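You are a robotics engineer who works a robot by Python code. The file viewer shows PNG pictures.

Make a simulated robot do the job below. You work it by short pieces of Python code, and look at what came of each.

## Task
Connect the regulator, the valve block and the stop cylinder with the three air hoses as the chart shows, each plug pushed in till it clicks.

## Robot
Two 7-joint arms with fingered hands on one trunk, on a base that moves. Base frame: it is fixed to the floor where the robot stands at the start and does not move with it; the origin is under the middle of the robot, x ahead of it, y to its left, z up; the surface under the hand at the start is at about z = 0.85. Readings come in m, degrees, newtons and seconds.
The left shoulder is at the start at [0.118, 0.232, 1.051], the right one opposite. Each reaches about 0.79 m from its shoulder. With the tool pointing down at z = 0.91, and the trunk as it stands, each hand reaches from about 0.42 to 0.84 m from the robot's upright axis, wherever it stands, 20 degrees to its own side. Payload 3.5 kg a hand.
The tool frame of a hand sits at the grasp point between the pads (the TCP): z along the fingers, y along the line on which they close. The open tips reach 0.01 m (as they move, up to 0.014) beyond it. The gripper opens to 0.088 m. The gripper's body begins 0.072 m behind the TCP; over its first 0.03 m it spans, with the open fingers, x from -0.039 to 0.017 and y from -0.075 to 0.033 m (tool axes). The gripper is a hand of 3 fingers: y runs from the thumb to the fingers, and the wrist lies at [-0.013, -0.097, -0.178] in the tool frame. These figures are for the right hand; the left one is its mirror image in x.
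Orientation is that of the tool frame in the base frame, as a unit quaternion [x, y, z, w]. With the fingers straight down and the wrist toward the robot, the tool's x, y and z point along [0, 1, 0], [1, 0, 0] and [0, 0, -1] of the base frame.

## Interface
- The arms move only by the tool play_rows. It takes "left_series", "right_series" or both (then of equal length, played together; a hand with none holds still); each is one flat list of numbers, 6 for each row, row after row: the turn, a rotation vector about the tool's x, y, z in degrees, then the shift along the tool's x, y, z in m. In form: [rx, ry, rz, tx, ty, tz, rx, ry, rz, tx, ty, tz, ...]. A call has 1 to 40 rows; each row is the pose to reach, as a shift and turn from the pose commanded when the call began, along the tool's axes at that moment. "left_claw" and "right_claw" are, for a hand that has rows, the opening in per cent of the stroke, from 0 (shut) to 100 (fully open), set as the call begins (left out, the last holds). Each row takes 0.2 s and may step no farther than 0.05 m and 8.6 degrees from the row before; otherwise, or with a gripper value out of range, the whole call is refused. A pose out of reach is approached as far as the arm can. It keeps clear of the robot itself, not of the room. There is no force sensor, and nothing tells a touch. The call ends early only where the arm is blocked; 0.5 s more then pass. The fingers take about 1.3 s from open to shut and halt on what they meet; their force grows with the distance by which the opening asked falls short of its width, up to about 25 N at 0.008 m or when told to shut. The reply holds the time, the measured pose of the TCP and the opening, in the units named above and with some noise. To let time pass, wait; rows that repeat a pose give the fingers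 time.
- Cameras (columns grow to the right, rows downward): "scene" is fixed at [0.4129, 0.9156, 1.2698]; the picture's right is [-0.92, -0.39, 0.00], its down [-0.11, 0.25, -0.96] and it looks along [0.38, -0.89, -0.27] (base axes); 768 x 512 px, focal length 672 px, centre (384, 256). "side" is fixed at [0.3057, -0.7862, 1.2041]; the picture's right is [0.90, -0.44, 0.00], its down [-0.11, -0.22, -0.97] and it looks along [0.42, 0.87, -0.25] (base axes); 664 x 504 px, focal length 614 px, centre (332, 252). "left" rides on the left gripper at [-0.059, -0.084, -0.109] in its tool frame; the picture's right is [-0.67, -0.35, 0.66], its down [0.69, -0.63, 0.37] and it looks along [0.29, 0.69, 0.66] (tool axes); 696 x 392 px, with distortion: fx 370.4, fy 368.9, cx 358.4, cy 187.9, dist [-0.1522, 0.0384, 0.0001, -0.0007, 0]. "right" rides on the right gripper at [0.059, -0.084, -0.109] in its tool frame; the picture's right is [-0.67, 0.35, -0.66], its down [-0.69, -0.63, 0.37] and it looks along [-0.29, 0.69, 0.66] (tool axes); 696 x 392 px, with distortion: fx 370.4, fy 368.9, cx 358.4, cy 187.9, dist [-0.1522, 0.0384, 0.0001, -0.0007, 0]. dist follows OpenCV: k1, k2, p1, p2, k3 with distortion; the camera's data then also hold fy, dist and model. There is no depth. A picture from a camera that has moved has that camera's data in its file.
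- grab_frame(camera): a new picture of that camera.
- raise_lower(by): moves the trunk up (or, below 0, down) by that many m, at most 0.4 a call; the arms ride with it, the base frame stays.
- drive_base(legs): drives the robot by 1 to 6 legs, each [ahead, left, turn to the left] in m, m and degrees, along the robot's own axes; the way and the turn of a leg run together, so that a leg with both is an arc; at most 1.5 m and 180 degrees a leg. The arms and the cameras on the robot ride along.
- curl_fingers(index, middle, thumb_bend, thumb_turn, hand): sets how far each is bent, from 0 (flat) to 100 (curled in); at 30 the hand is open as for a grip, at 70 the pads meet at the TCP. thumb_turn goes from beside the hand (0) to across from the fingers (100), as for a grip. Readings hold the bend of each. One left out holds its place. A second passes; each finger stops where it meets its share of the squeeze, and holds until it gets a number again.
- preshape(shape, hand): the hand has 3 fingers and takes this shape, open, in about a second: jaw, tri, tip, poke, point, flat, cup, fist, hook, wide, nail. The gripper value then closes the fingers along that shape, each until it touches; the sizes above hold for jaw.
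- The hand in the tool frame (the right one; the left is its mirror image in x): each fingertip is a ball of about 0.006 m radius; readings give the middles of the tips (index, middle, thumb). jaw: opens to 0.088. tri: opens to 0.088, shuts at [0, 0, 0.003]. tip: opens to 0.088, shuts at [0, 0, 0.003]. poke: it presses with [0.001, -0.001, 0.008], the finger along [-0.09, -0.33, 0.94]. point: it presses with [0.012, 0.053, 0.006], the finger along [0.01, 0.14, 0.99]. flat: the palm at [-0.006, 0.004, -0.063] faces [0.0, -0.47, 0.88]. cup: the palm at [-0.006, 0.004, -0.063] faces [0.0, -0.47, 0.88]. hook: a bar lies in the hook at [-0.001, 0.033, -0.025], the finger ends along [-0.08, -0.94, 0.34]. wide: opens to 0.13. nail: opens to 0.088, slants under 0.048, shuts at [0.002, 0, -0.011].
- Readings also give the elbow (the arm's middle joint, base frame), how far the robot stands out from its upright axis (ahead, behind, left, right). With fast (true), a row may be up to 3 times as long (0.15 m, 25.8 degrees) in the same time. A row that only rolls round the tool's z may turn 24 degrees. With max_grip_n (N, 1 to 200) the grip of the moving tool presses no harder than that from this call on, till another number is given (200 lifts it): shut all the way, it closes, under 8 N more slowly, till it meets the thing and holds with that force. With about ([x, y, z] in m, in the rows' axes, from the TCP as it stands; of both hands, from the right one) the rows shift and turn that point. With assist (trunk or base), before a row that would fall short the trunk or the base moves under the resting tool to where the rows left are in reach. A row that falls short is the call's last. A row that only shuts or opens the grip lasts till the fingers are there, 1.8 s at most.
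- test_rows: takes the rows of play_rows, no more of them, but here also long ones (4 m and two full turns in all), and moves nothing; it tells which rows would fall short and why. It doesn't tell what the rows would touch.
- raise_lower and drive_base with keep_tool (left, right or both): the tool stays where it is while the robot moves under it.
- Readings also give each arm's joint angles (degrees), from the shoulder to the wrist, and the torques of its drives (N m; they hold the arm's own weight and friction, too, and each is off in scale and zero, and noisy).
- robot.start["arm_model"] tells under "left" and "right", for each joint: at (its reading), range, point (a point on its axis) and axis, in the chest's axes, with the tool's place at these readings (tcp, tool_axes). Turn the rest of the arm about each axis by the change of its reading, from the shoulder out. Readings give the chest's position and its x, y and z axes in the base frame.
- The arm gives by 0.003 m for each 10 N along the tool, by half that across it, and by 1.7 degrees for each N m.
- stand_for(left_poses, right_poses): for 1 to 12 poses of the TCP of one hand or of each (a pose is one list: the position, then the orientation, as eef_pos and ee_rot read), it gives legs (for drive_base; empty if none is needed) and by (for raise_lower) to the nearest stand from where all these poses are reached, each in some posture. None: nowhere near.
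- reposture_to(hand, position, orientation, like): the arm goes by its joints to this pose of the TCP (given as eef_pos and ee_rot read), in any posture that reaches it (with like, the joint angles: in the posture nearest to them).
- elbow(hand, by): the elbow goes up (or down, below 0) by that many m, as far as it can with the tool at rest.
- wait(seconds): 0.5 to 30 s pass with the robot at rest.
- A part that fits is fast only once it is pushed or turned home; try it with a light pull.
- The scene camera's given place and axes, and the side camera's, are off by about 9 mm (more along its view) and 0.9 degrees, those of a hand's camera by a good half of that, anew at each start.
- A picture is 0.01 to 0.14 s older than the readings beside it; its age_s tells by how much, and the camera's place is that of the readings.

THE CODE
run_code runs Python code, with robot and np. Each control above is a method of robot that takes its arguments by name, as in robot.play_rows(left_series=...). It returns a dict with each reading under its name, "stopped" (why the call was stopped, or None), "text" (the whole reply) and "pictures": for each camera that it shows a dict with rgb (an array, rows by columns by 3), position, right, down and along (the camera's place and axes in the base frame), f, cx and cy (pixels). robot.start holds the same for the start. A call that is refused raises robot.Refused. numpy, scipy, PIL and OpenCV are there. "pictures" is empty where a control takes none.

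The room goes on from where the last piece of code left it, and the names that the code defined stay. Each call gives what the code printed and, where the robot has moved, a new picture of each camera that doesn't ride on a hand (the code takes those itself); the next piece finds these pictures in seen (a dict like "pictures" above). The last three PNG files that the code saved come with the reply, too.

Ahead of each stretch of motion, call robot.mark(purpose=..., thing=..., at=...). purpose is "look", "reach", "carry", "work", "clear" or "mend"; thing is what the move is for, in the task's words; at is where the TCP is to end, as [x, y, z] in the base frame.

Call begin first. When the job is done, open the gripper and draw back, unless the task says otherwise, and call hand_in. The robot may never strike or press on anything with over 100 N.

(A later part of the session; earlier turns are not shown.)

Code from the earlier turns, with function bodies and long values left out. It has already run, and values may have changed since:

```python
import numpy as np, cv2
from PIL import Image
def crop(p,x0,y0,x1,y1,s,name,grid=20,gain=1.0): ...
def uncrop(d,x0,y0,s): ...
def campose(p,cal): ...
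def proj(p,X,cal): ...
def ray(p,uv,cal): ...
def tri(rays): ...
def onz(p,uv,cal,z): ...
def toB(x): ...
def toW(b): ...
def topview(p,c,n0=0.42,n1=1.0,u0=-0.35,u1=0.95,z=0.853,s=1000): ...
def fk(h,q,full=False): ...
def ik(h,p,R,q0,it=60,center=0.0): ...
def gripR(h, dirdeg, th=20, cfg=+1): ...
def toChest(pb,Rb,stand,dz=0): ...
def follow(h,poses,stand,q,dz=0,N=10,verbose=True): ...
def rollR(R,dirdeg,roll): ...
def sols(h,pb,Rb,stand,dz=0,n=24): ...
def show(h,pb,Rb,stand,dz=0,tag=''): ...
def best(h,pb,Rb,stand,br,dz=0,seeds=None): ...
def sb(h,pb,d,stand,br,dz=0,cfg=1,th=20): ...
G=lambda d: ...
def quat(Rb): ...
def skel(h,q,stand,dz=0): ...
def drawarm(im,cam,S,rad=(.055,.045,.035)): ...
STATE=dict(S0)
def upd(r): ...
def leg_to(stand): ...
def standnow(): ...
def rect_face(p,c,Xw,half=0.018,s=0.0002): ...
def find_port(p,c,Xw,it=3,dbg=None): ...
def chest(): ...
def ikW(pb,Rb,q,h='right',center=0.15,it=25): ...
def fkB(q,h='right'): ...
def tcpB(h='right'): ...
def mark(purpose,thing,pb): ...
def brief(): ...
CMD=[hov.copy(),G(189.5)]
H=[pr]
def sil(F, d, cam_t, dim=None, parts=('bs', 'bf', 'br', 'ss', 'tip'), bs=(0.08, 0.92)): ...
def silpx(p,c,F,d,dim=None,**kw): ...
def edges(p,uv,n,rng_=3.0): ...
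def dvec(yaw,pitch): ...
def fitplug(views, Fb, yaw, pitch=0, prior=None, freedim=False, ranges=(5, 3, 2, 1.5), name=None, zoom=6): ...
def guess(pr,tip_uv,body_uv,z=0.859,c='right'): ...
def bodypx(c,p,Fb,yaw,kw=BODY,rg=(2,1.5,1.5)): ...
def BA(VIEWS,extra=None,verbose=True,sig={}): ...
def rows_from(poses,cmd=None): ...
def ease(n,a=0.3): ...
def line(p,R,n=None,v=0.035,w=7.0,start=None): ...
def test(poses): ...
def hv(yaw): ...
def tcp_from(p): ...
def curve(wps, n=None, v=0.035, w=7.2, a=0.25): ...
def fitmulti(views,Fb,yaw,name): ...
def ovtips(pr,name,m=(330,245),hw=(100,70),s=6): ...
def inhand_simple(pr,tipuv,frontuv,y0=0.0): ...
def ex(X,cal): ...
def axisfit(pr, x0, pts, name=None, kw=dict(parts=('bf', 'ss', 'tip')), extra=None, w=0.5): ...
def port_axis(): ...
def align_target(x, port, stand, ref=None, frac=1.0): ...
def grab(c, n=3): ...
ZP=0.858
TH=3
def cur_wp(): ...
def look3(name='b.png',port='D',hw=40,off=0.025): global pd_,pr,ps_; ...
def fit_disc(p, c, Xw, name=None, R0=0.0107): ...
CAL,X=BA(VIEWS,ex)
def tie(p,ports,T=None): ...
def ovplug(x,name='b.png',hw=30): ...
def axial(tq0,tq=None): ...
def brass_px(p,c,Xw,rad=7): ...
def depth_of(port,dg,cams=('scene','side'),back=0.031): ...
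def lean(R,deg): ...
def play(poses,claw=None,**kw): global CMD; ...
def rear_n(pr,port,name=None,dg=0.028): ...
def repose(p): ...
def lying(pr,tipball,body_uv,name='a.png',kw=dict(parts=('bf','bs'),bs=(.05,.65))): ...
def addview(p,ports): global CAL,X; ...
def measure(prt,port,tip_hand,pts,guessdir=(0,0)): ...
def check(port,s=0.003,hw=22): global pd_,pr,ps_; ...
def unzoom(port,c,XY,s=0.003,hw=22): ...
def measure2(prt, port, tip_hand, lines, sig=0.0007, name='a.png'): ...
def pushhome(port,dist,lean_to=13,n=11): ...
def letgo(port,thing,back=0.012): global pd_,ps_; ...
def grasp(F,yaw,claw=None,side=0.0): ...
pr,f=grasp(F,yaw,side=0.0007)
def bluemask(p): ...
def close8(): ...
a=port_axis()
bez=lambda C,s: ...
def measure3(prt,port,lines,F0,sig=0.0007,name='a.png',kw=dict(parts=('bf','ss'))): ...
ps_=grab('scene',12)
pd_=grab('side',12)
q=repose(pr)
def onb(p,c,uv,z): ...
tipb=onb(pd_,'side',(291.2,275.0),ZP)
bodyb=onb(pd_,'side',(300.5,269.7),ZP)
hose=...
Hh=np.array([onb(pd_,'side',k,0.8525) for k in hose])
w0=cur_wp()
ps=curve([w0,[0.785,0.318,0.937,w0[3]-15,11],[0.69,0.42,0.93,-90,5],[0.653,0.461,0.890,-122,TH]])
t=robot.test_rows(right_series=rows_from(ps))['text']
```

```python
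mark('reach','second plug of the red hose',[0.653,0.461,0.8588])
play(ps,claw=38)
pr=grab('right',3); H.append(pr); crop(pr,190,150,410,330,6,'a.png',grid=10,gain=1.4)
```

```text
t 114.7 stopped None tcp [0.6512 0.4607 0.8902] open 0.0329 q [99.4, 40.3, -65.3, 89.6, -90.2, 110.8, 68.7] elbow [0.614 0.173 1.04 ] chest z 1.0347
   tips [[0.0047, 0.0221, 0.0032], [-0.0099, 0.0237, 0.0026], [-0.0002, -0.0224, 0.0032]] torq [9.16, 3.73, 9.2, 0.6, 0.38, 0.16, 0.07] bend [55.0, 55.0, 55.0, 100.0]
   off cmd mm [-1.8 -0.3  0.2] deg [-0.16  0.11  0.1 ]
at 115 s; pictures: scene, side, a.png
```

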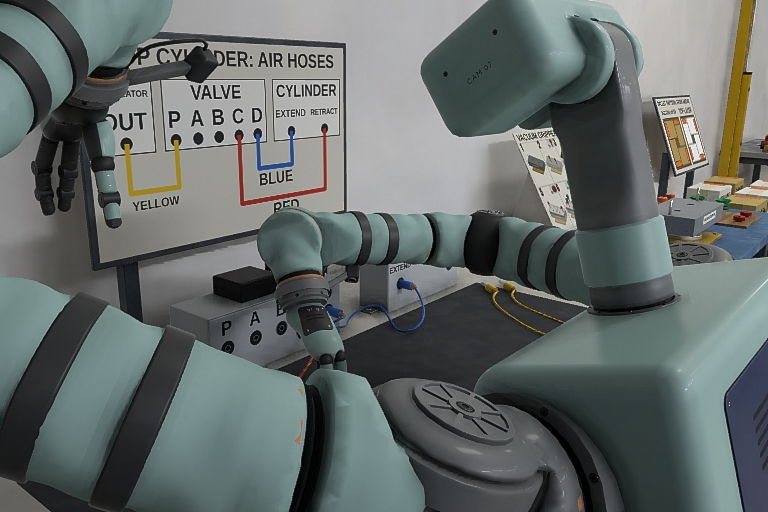

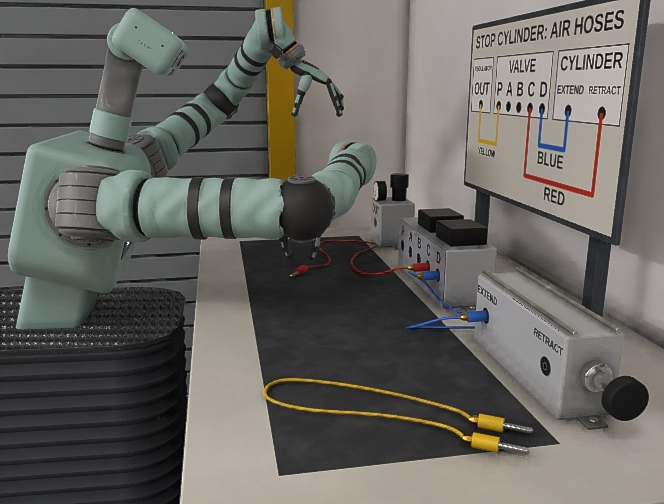

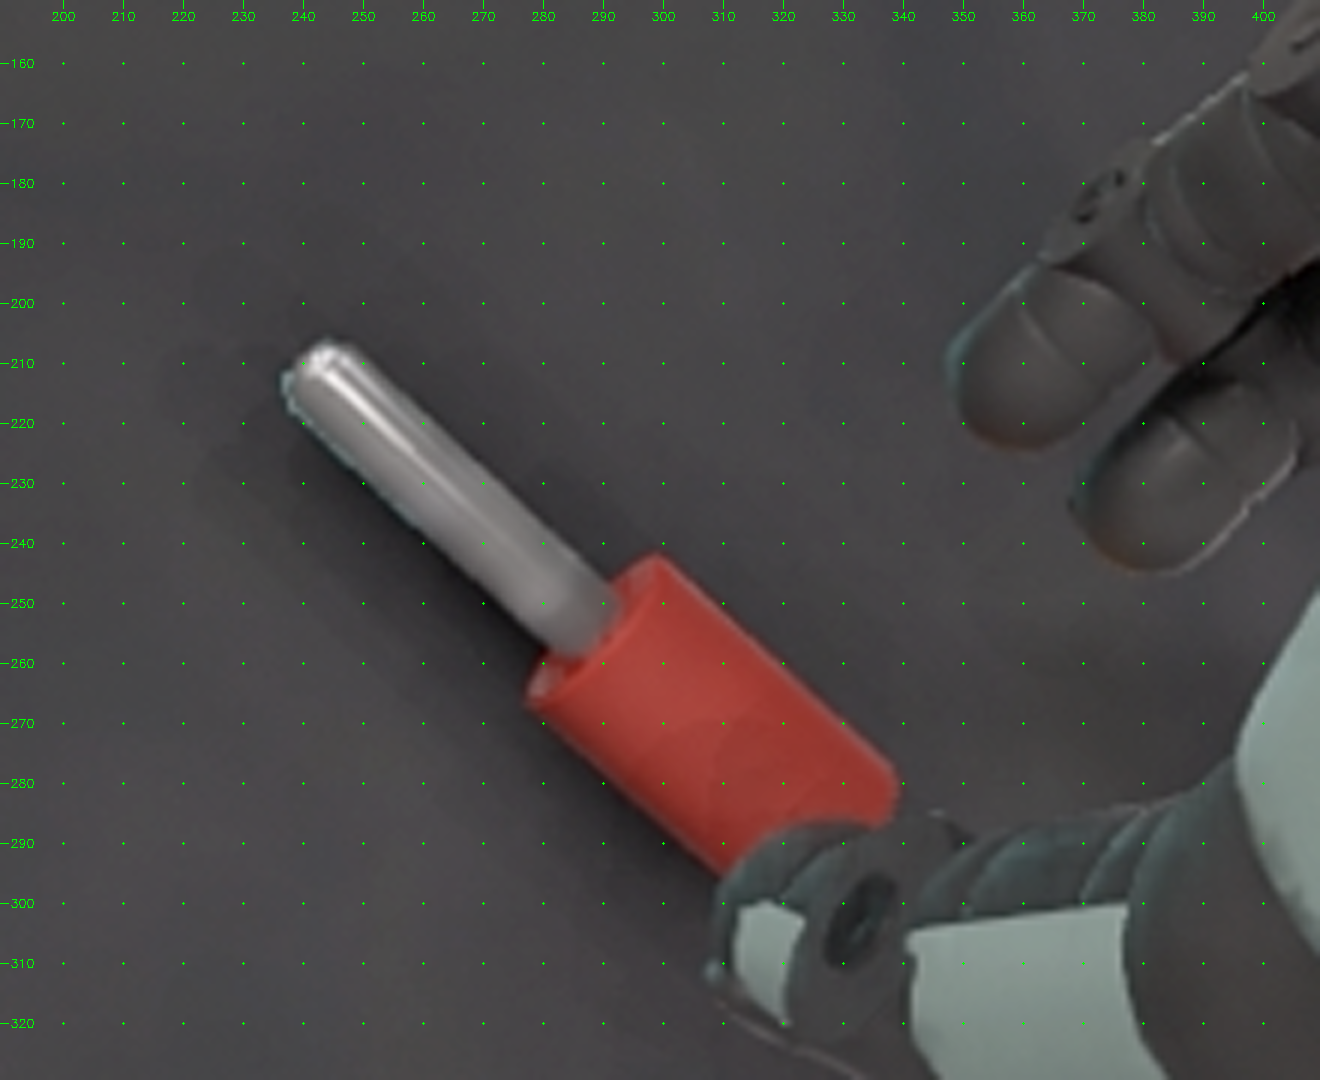

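```python
F,yaw=lying(pr,np.array([244.5,213.3]),(307,271))
pr,f=grasp(F,yaw)
```

```text
front [0.6443 0.4494 0.858 ] yaw 235.1
t 115.9 stopped None tcp [0.6531 0.4599 0.8599] open 0.033 q [95.7, 40.2, -65.6, 90.6, -91.4, 106.4, 71.8] elbow [0.613 0.166 1.02 ] chest z 1.0348
   tips [[0.0047, 0.0221, 0.0032], [-0.0099, 0.0237, 0.0026], [-0.0002, -0.0224, 0.0032]] torq [8.75, 3.35, 8.12, 0.42, 0.18, 0.17, 0.09] bend [55.0, 55.0, 55.0, 100.0]
   off cmd mm [-0.3 -1.3  1.1] deg [-0.19  0.06  0.13]
by camera [0.6539 0.4615 0.8614] front in tool [14.2061  0.8059  4.1917]
at 116 s; pictures: scene, side, a.png, b.png
```

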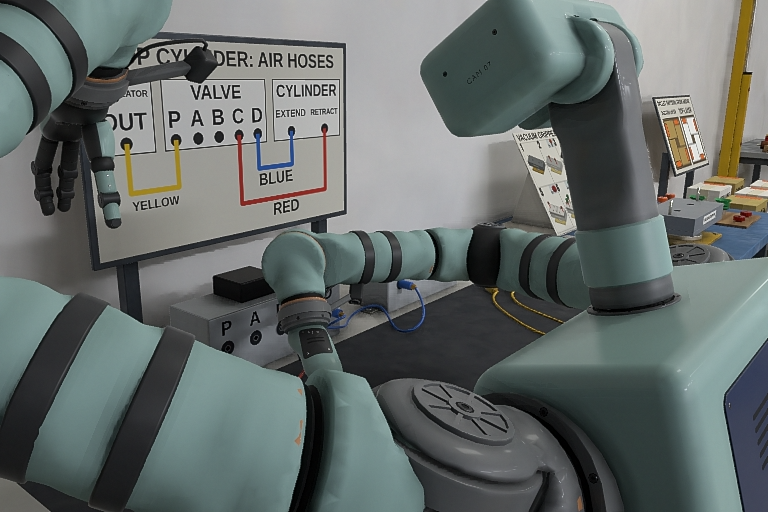

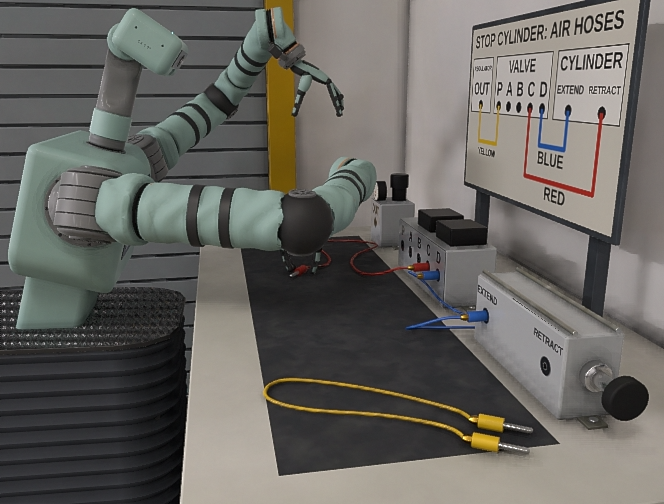

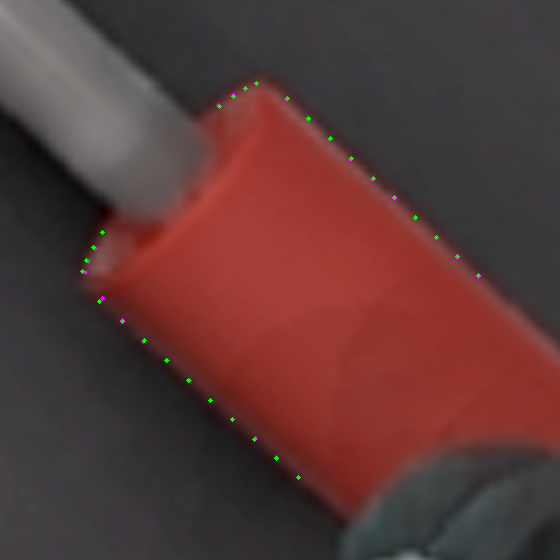

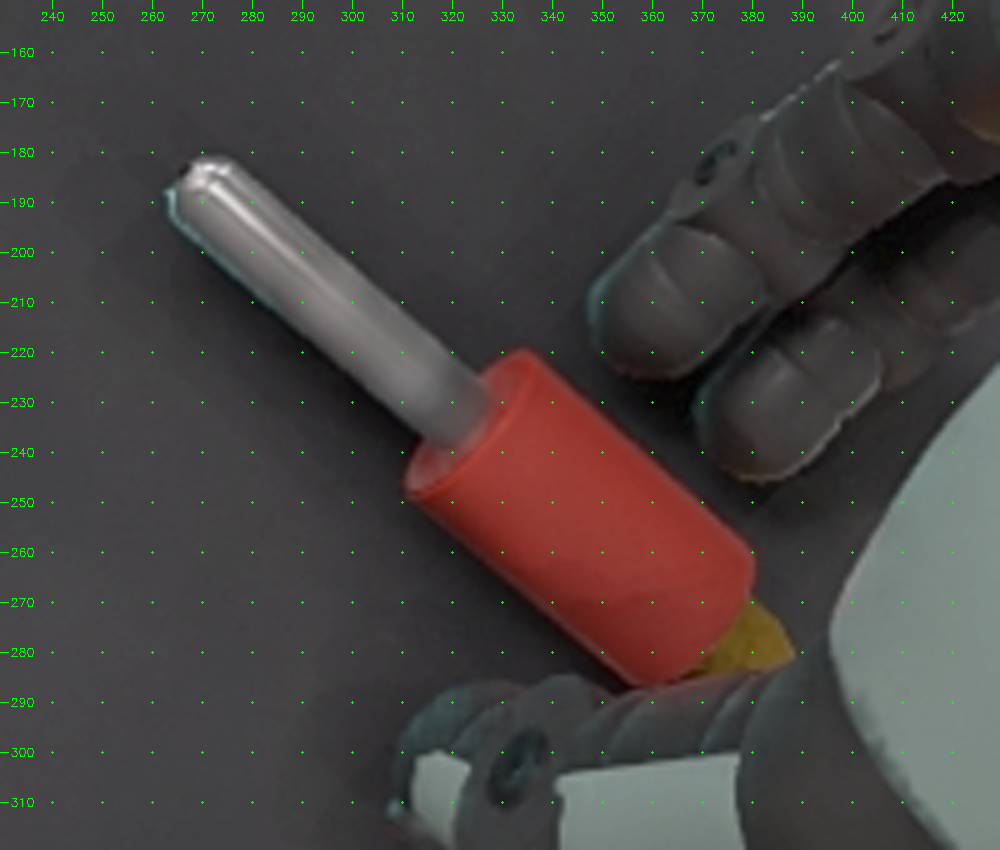

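```python
close8()
pr=grab('right',2); crop(pr,230,150,430,320,5,'a.png',grid=10,gain=1.4)
w0=cur_wp(); PR=toB(X['RET']); print(w0,PR)
wps=[w0,[w0[0],w0[1]-0.003,0.885,w0[3]+3,TH],[0.675,0.34,0.915,265,TH],[0.715,0.10,0.918,315,TH],[0.748,-0.06,0.908,352,TH],[PR[0]-0.088,PR[1],0.903,360,TH]]
ps=curve(wps,v=0.033); print(len(ps))
test(ps[2::3]+[ps[-1],(PR-a*0.03,gripR('right',0,3)),(PR-a*0.004,gripR('right',0,13))])
```

```text
t 117.6 stopped None tcp [0.6529 0.4599 0.8597] open 0.0109 q [95.6, 40.2, -65.6, 90.7, -91.4, 106.4, 71.8] elbow [0.613 0.166 1.02 ] chest z 1.0347
   tips [[0.005, 0.0107, 0.003], [-0.0096, 0.0113, 0.0026], [-0.0003, -0.0118, 0.0026]] torq [9.37, 3.63, 8.7, 0.43, 0.3, 0.2, 0.05] bend [66.0, 66.0, 65.0, 100.0]
   off cmd mm [-0.5 -1.3  0.9] deg [-0.19  0.06  0.13]
[np.float64(0.6533530666670568), np.float64(0.4611651911415093), np.float64(0.8588), np.float64(235.14290623464933), np.float64(3.0000000000000004)] [ 0.8569 -0.0973  0.9003]
23
every row is in reach
right fingertips at the last pose, as now bent (base frame): [[0.798, -0.334, 0.899], [0.784, -0.33, 0.896], [0.8, -0.31, 0.899]]
at 118 s; pictures: scene, side, a.png
```

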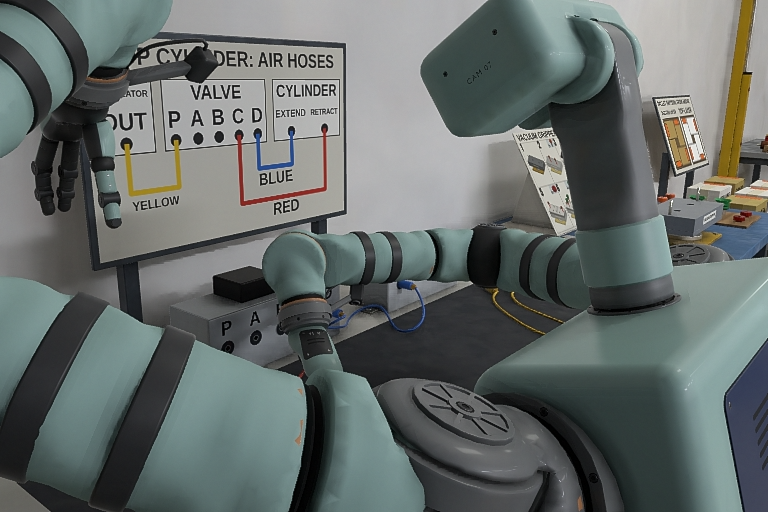

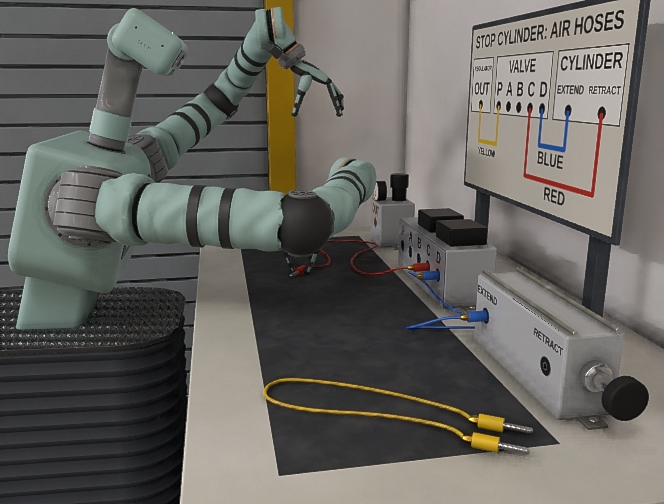

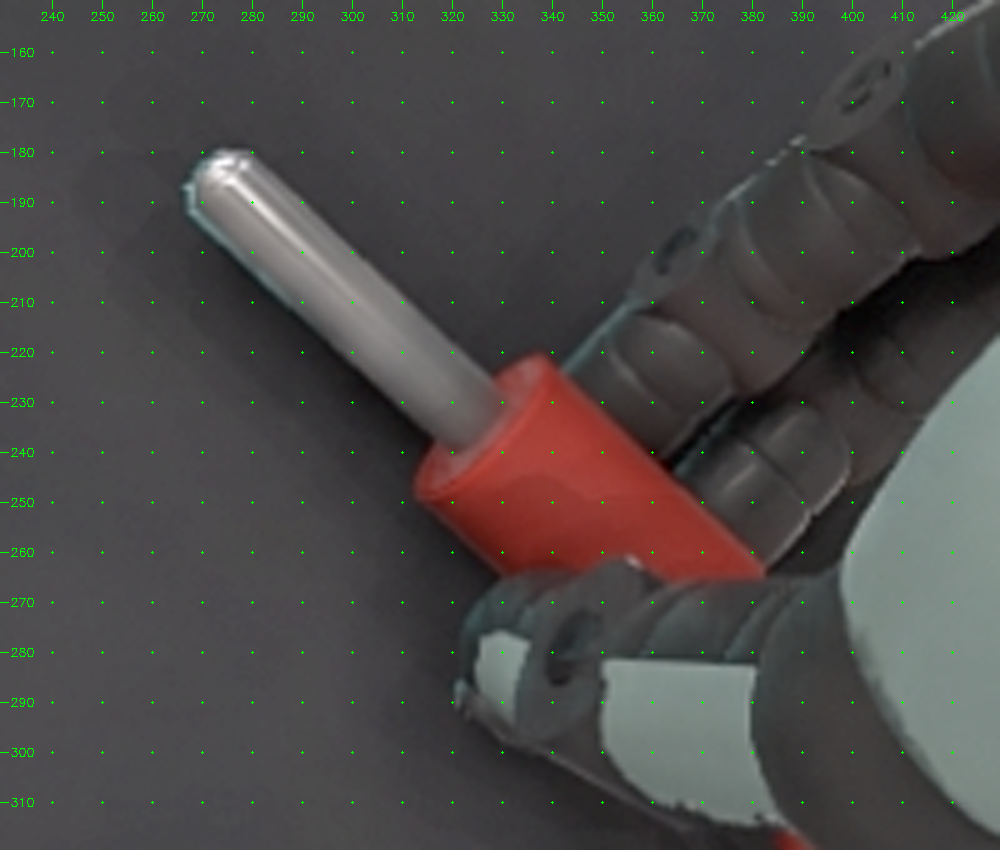

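```python
ps=curve(wps,n=27)
mark('carry','red hose plug to the cylinder RETRACT port',ps[-1][0])
play(ps); look3(port='RET',off=0.06,hw=50)
Image.fromarray(pr['rgb']).resize((1392,784)).save('c.png')
```

```text
t 124.0 stopped None tcp [ 0.7701 -0.0977  0.9026] open 0.0103 q [125.7, 86.9, -124.2, 77.5, -128.7, 92.7, -102.9] elbow [0.462 0.006 1.148] chest z 1.0344
   tips [[0.0047, 0.0101, 0.0036], [-0.0086, 0.0102, 0.0025], [-0.0003, -0.0118, 0.0026]] torq [6.99, -0.74, 6.91, -2.07, -0.41, -0.06, 0.12] bend [66.0, 66.0, 65.0, 100.0]
   off cmd mm [ 1.2 -0.4 -0.4] deg [-0.08  0.21 -0.15]
tcp by camera [ 0.7682 -0.0974  0.904 ] port px [175.4367 103.469 ]
at 124 s; pictures: scene, side, b.png, a.png, c.png
```

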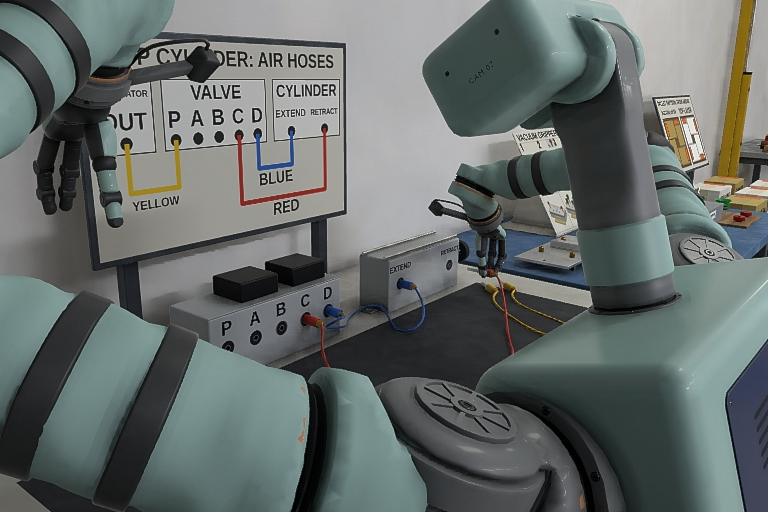

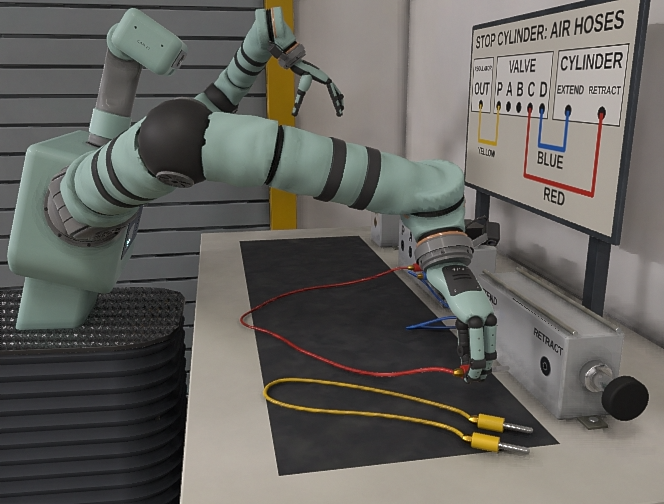

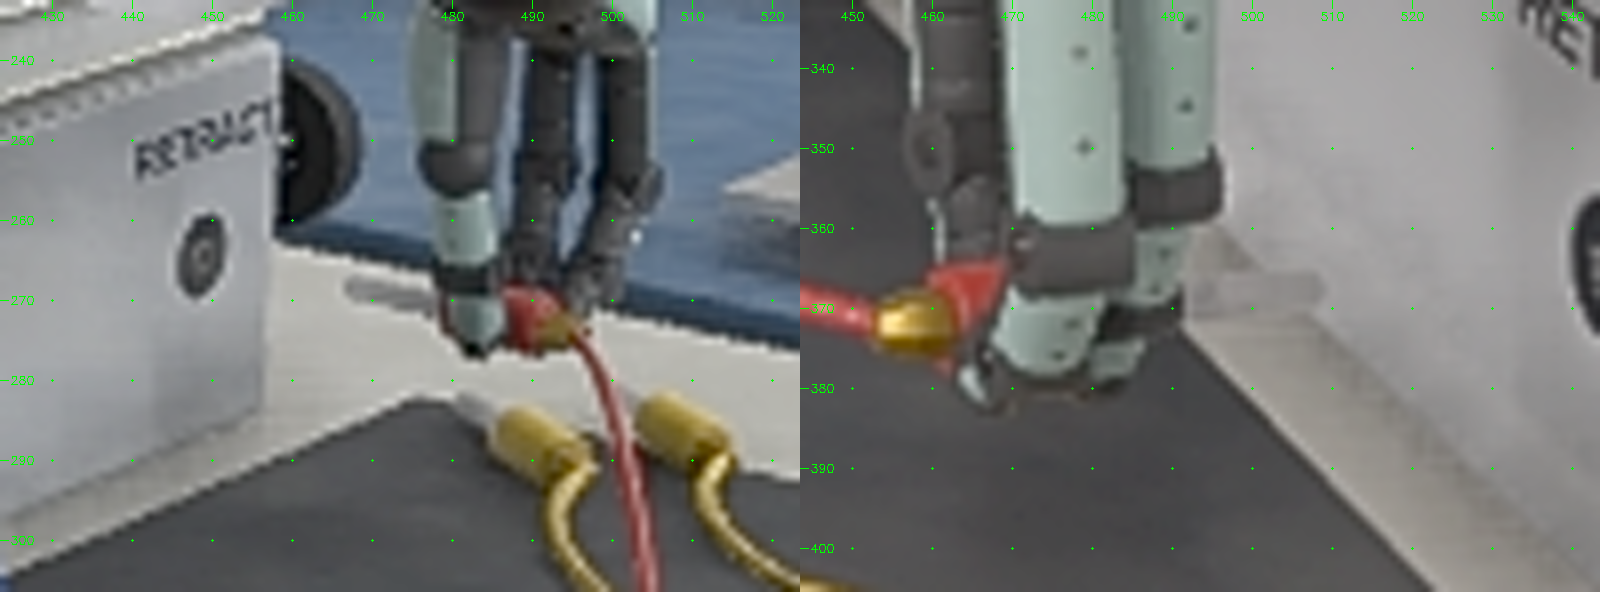

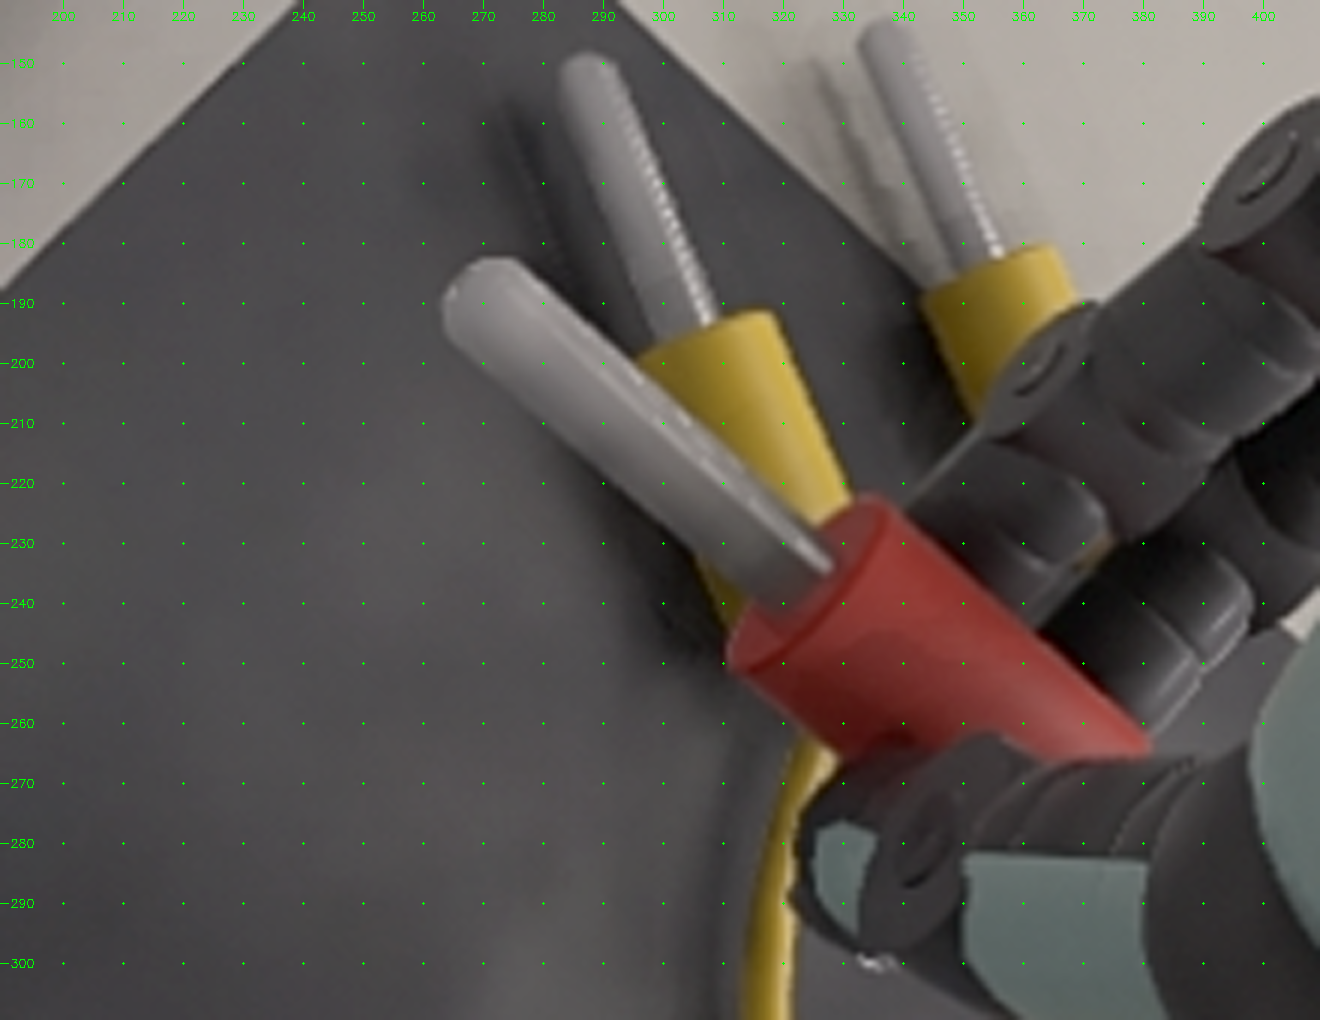

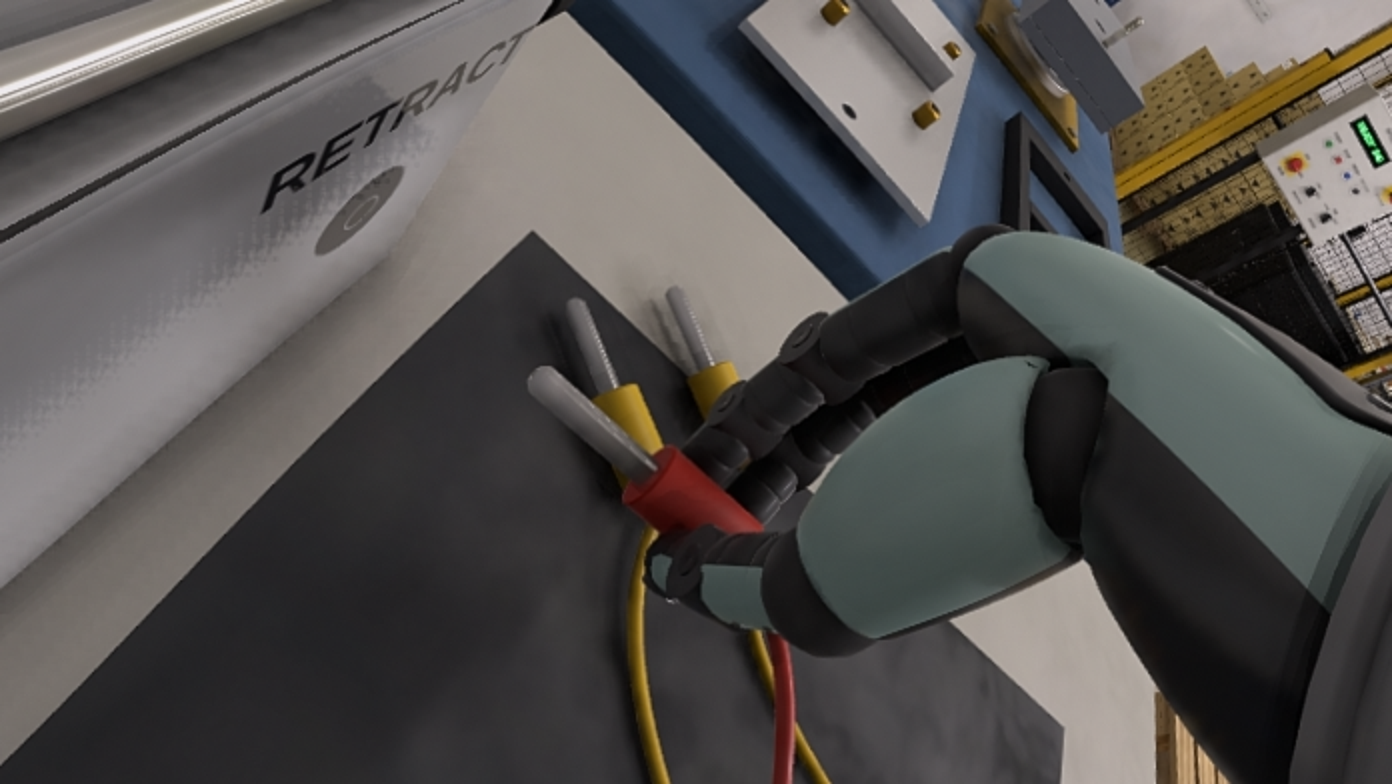

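```python
prt=addview(repose(pr),['RET'])
x=measure(prt,'RET',np.array([272,191.3]),[('scene',ps_,0.027,(468.4,268.8)),('side',pd_,0.027,(506.5,367.6)),('side',pd_,-0.036,(452.7,371.7))])
```

```text
RET disc shift px [2.2 0.8]
RET [ 0.8566 -0.0976  0.9004]
tie deg [ 0.01 -0.02 -0.  ] mm (bench) [ 0.2  0.1 -0. ] res [-0.1 -0. ]
front [ 0.7839 -0.0961  0.9014] yaw,pitch [-0.2 -0.4] tip [ 0.8139 -0.0962  0.9012] pt res [array([-0.5, -0.3]), array([-0.1,  0.1]), array([0., 0.])]
tip from port axis mm [-0.01  1.62  0.78] stand-off 42.7
front in tool [14.4348 -1.2161  2.4983] axis in tool [0.9983 0.0022 0.0577]
at 124 s; pictures: c.png, a.png, b.png
```

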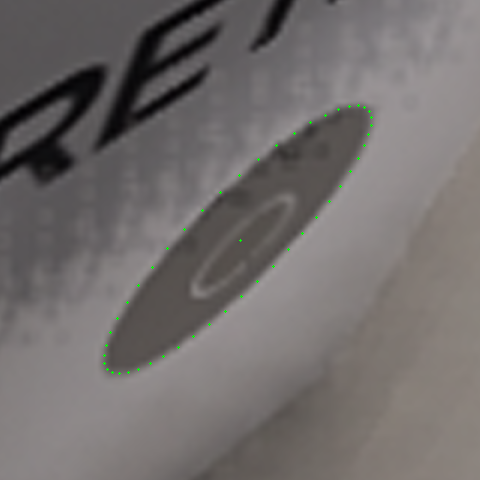

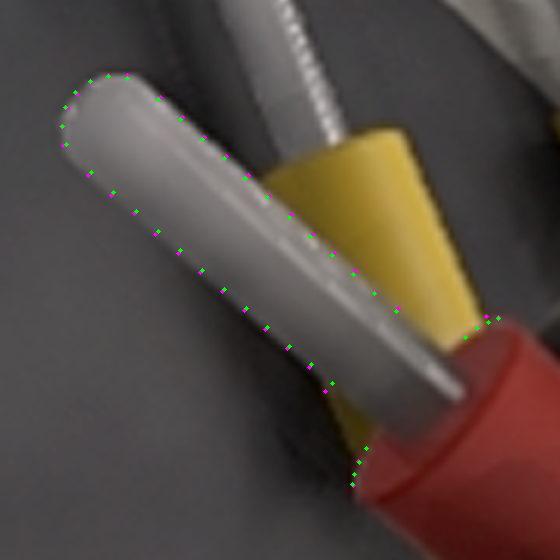

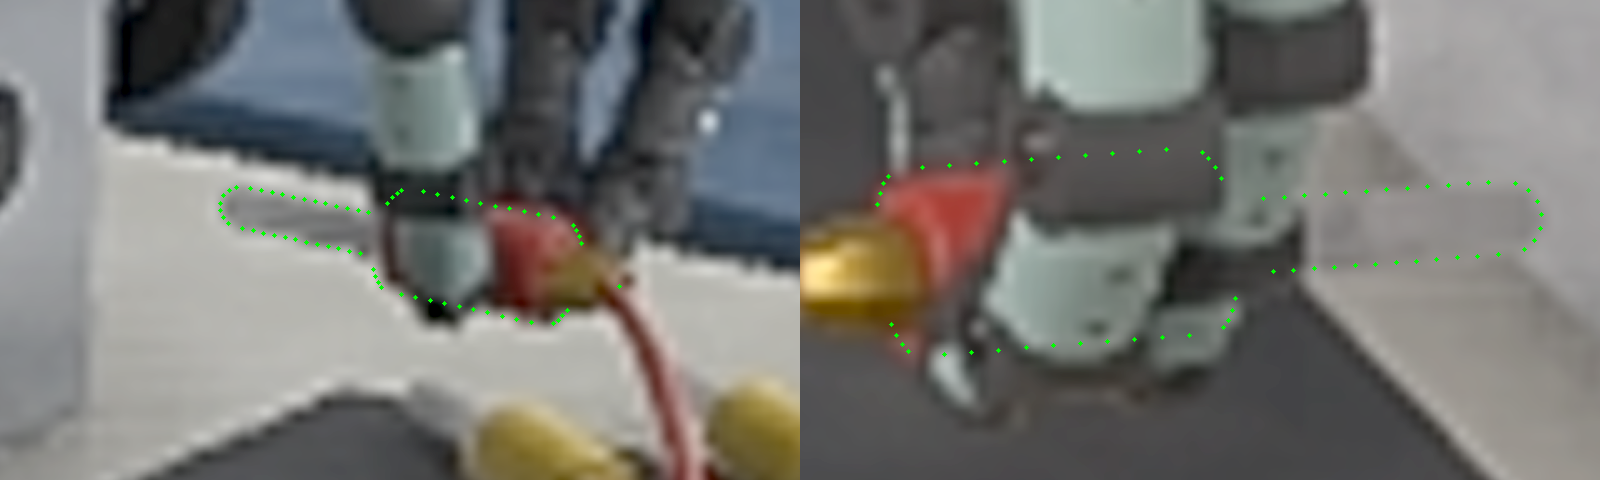

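```python
pY=prt; a=port_axis()
pT,RT=align_target(x,toB(X['RET']),0.003); print(pT,CMD[0])
play(line(pT,RT,n=6)); TQ0=list(STATE['right_joint torques']); check('RET')
```

```text
[ 0.8086 -0.0991  0.9019] [ 0.7689 -0.0973  0.903 ]
t 125.7 stopped None tcp [ 0.8092 -0.0989  0.9014] open 0.0104 q [120.3, 79.1, -121.3, 65.0, -123.4, 89.3, -106.1] elbow [0.498 0.024 1.14 ] chest z 1.0344
   tips [[0.0047, 0.0101, 0.0036], [-0.0083, 0.0096, 0.0025], [0.0013, -0.0117, 0.0023]] torq [7.81, 0.23, 6.15, -2.73, -0.37, -0.16, 0.12] bend [66.0, 66.0, 65.0, 100.0]
   off cmd mm [ 0.6  0.2 -0.5] deg [-0.03  0.2  -0.19]
at 126 s; pictures: scene, side, b.png, a.png
```

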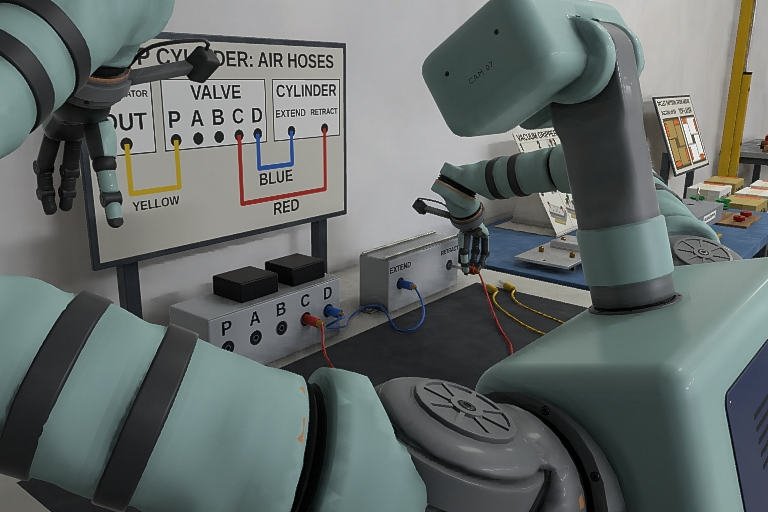

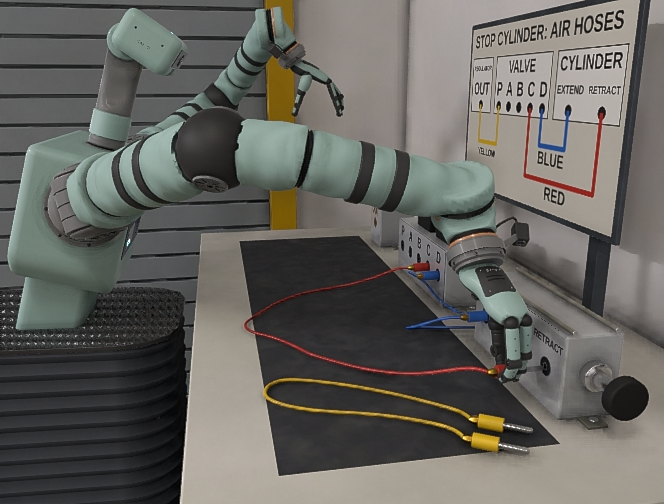

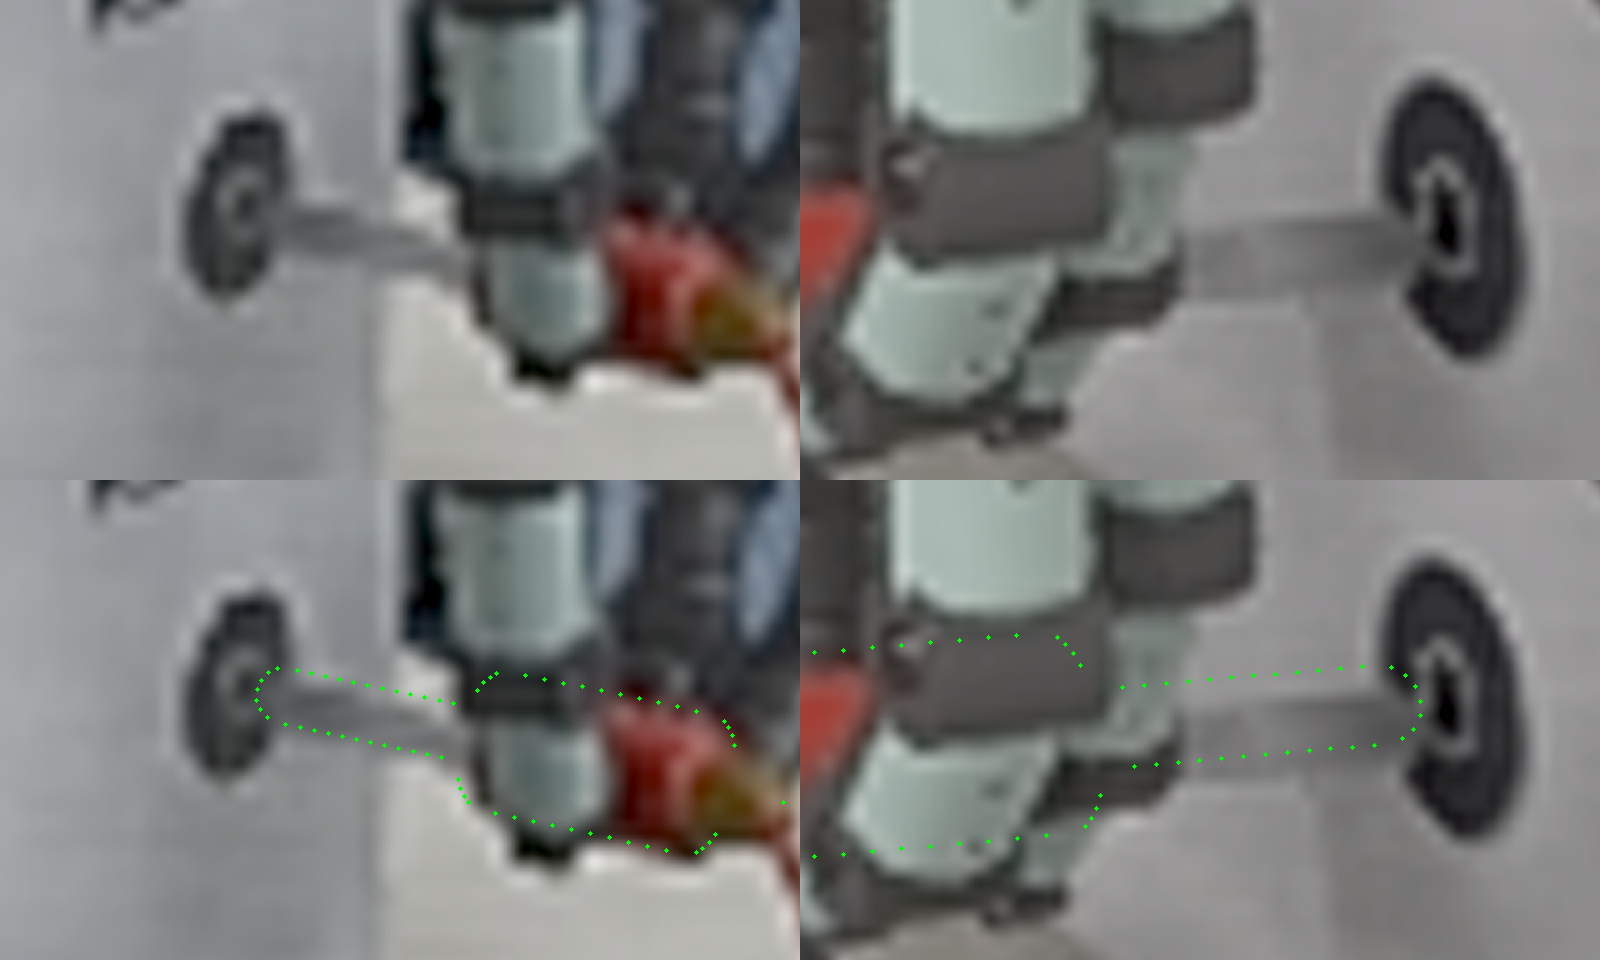

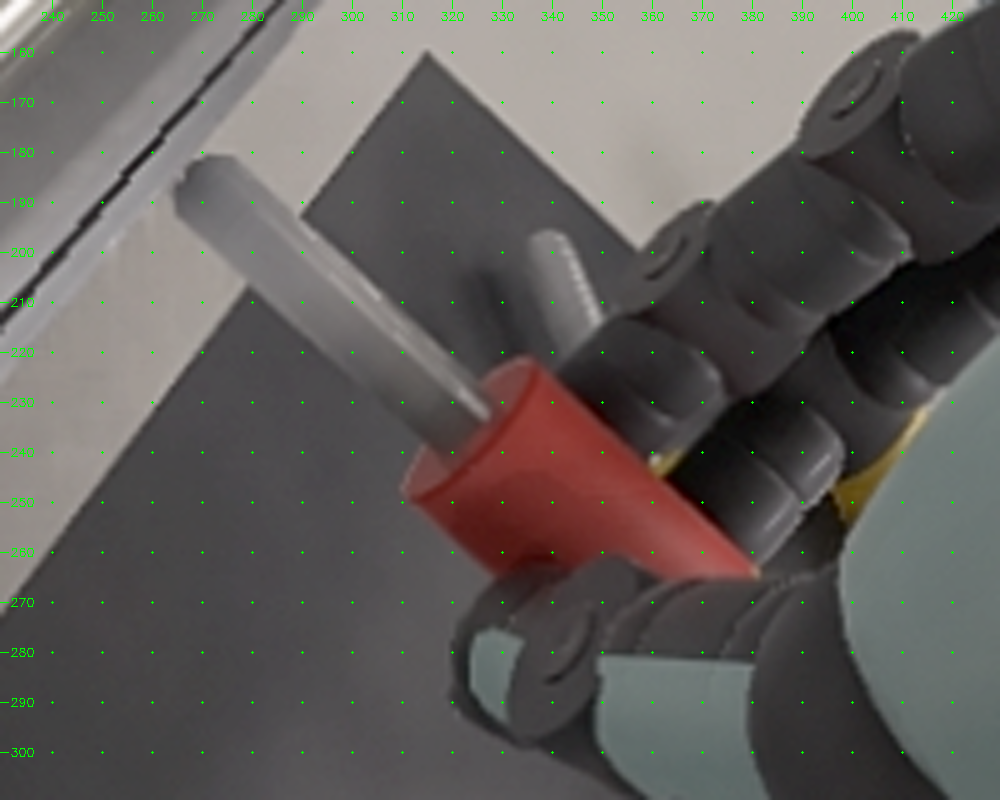

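```python
x=measure2(repose(pr),'RET',np.array([273,189]),[('scene',unzoom('RET','scene',(330,235)),.3),('scene',unzoom('RET','scene',(430,259)),.3),('side',unzoom('RET','side',(1350,252)),.3),('side',unzoom('RET','side',(1210,265)),.3)])
ovplug(x,hw=24)
```

```text
yaw,pitch [-1.7 -0.6] tip from port axis mm [ 0.01 -1.57 -1.63] stand-off 3.8 res [-0.8 -0.6  0.7  0.7 -0.  -0.4 -0.4  0.6  0.  -0.   0.8 -0.1]
at 126 s; pictures: a.png, b.png
```

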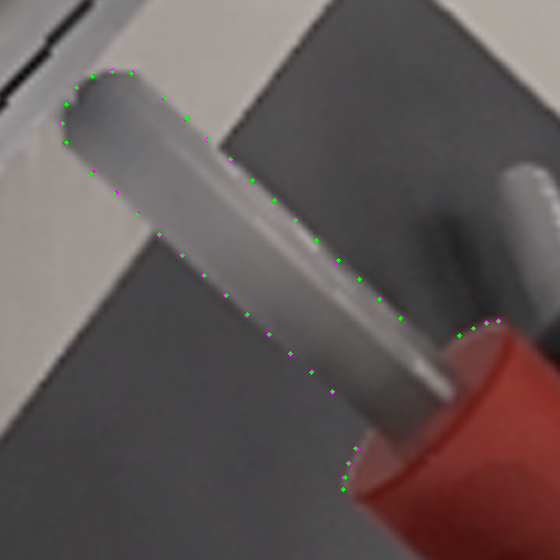

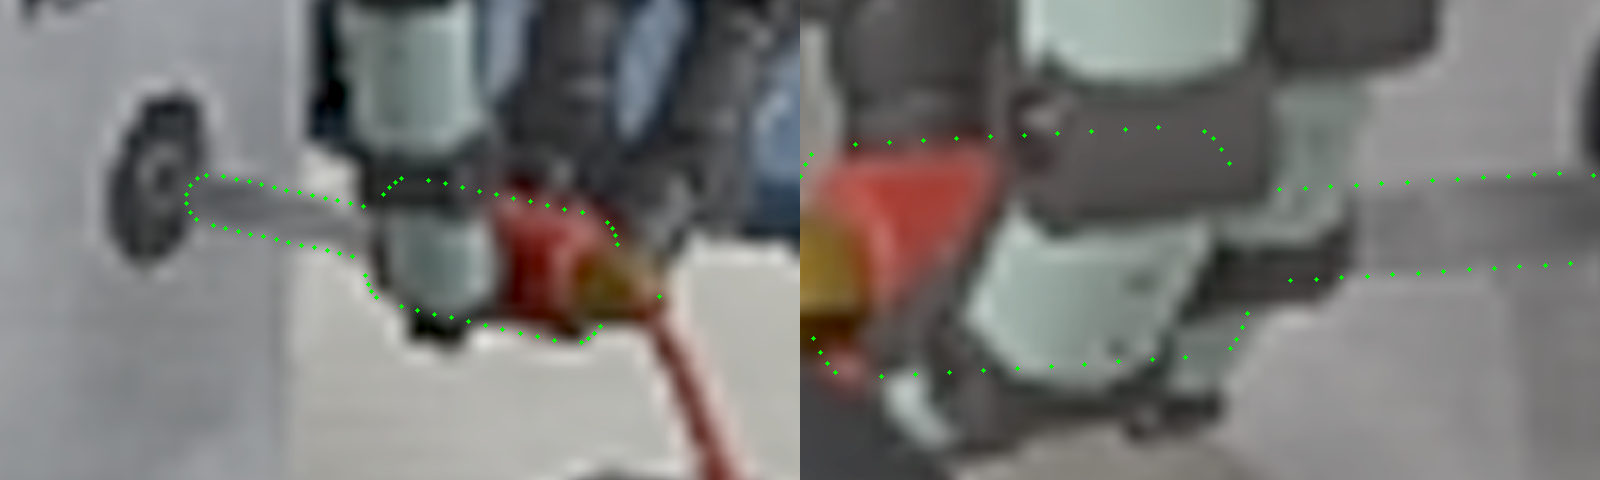

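```python
pT,RT=align_target(x,toB(X['RET']),0.0028); print((pT-CMD[0])*1e3)
mark('work','red hose plug into the cylinder RETRACT port',pT+a*0.040)
ps=[(pT,RT)]+[(pT+a*0.0113*s,RT) for s in ease(5)]
play(ps); axial(TQ0)
look3(port='RET',off=0.025,hw=40); depth_of('RET',0.009)
```

```text
[1.0209 0.0258 1.1698]
t 127.1 stopped None tcp [ 0.8212 -0.0986  0.9027] open 0.0104 q [119.0, 77.5, -120.1, 62.0, -122.2, 87.2, -107.8] elbow [0.511 0.033 1.133] chest z 1.0343
   tips [[0.0047, 0.0101, 0.0036], [-0.0083, 0.0096, 0.0025], [0.0013, -0.0117, 0.0023]] torq [8.21, 0.43, 6.5, -2.52, -0.39, -0.33, 0.1] bend [66.0, 66.0, 65.0, 100.0]
   off cmd mm [ 0.3  0.4 -0.3] deg [-0.    0.11 -0.12]
   J [ 0.229 -0.295  0.228 -0.01  -0.016 -0.149  0.029] dtau [ 0.4   0.2   0.35  0.21 -0.02 -0.17 -0.02] push N 0.9
tcp by camera [ 0.8211 -0.0978  0.903 ] port px [284.8712 198.4703]
    scene nut px [470.77 269.09] depth mm 9.9 off px [-0.   0.1]
    side nut px [502.75 369.49] depth mm 10.2 off px [-0.  -0.2]
at 127 s; pictures: scene, side, b.png, a.png
```

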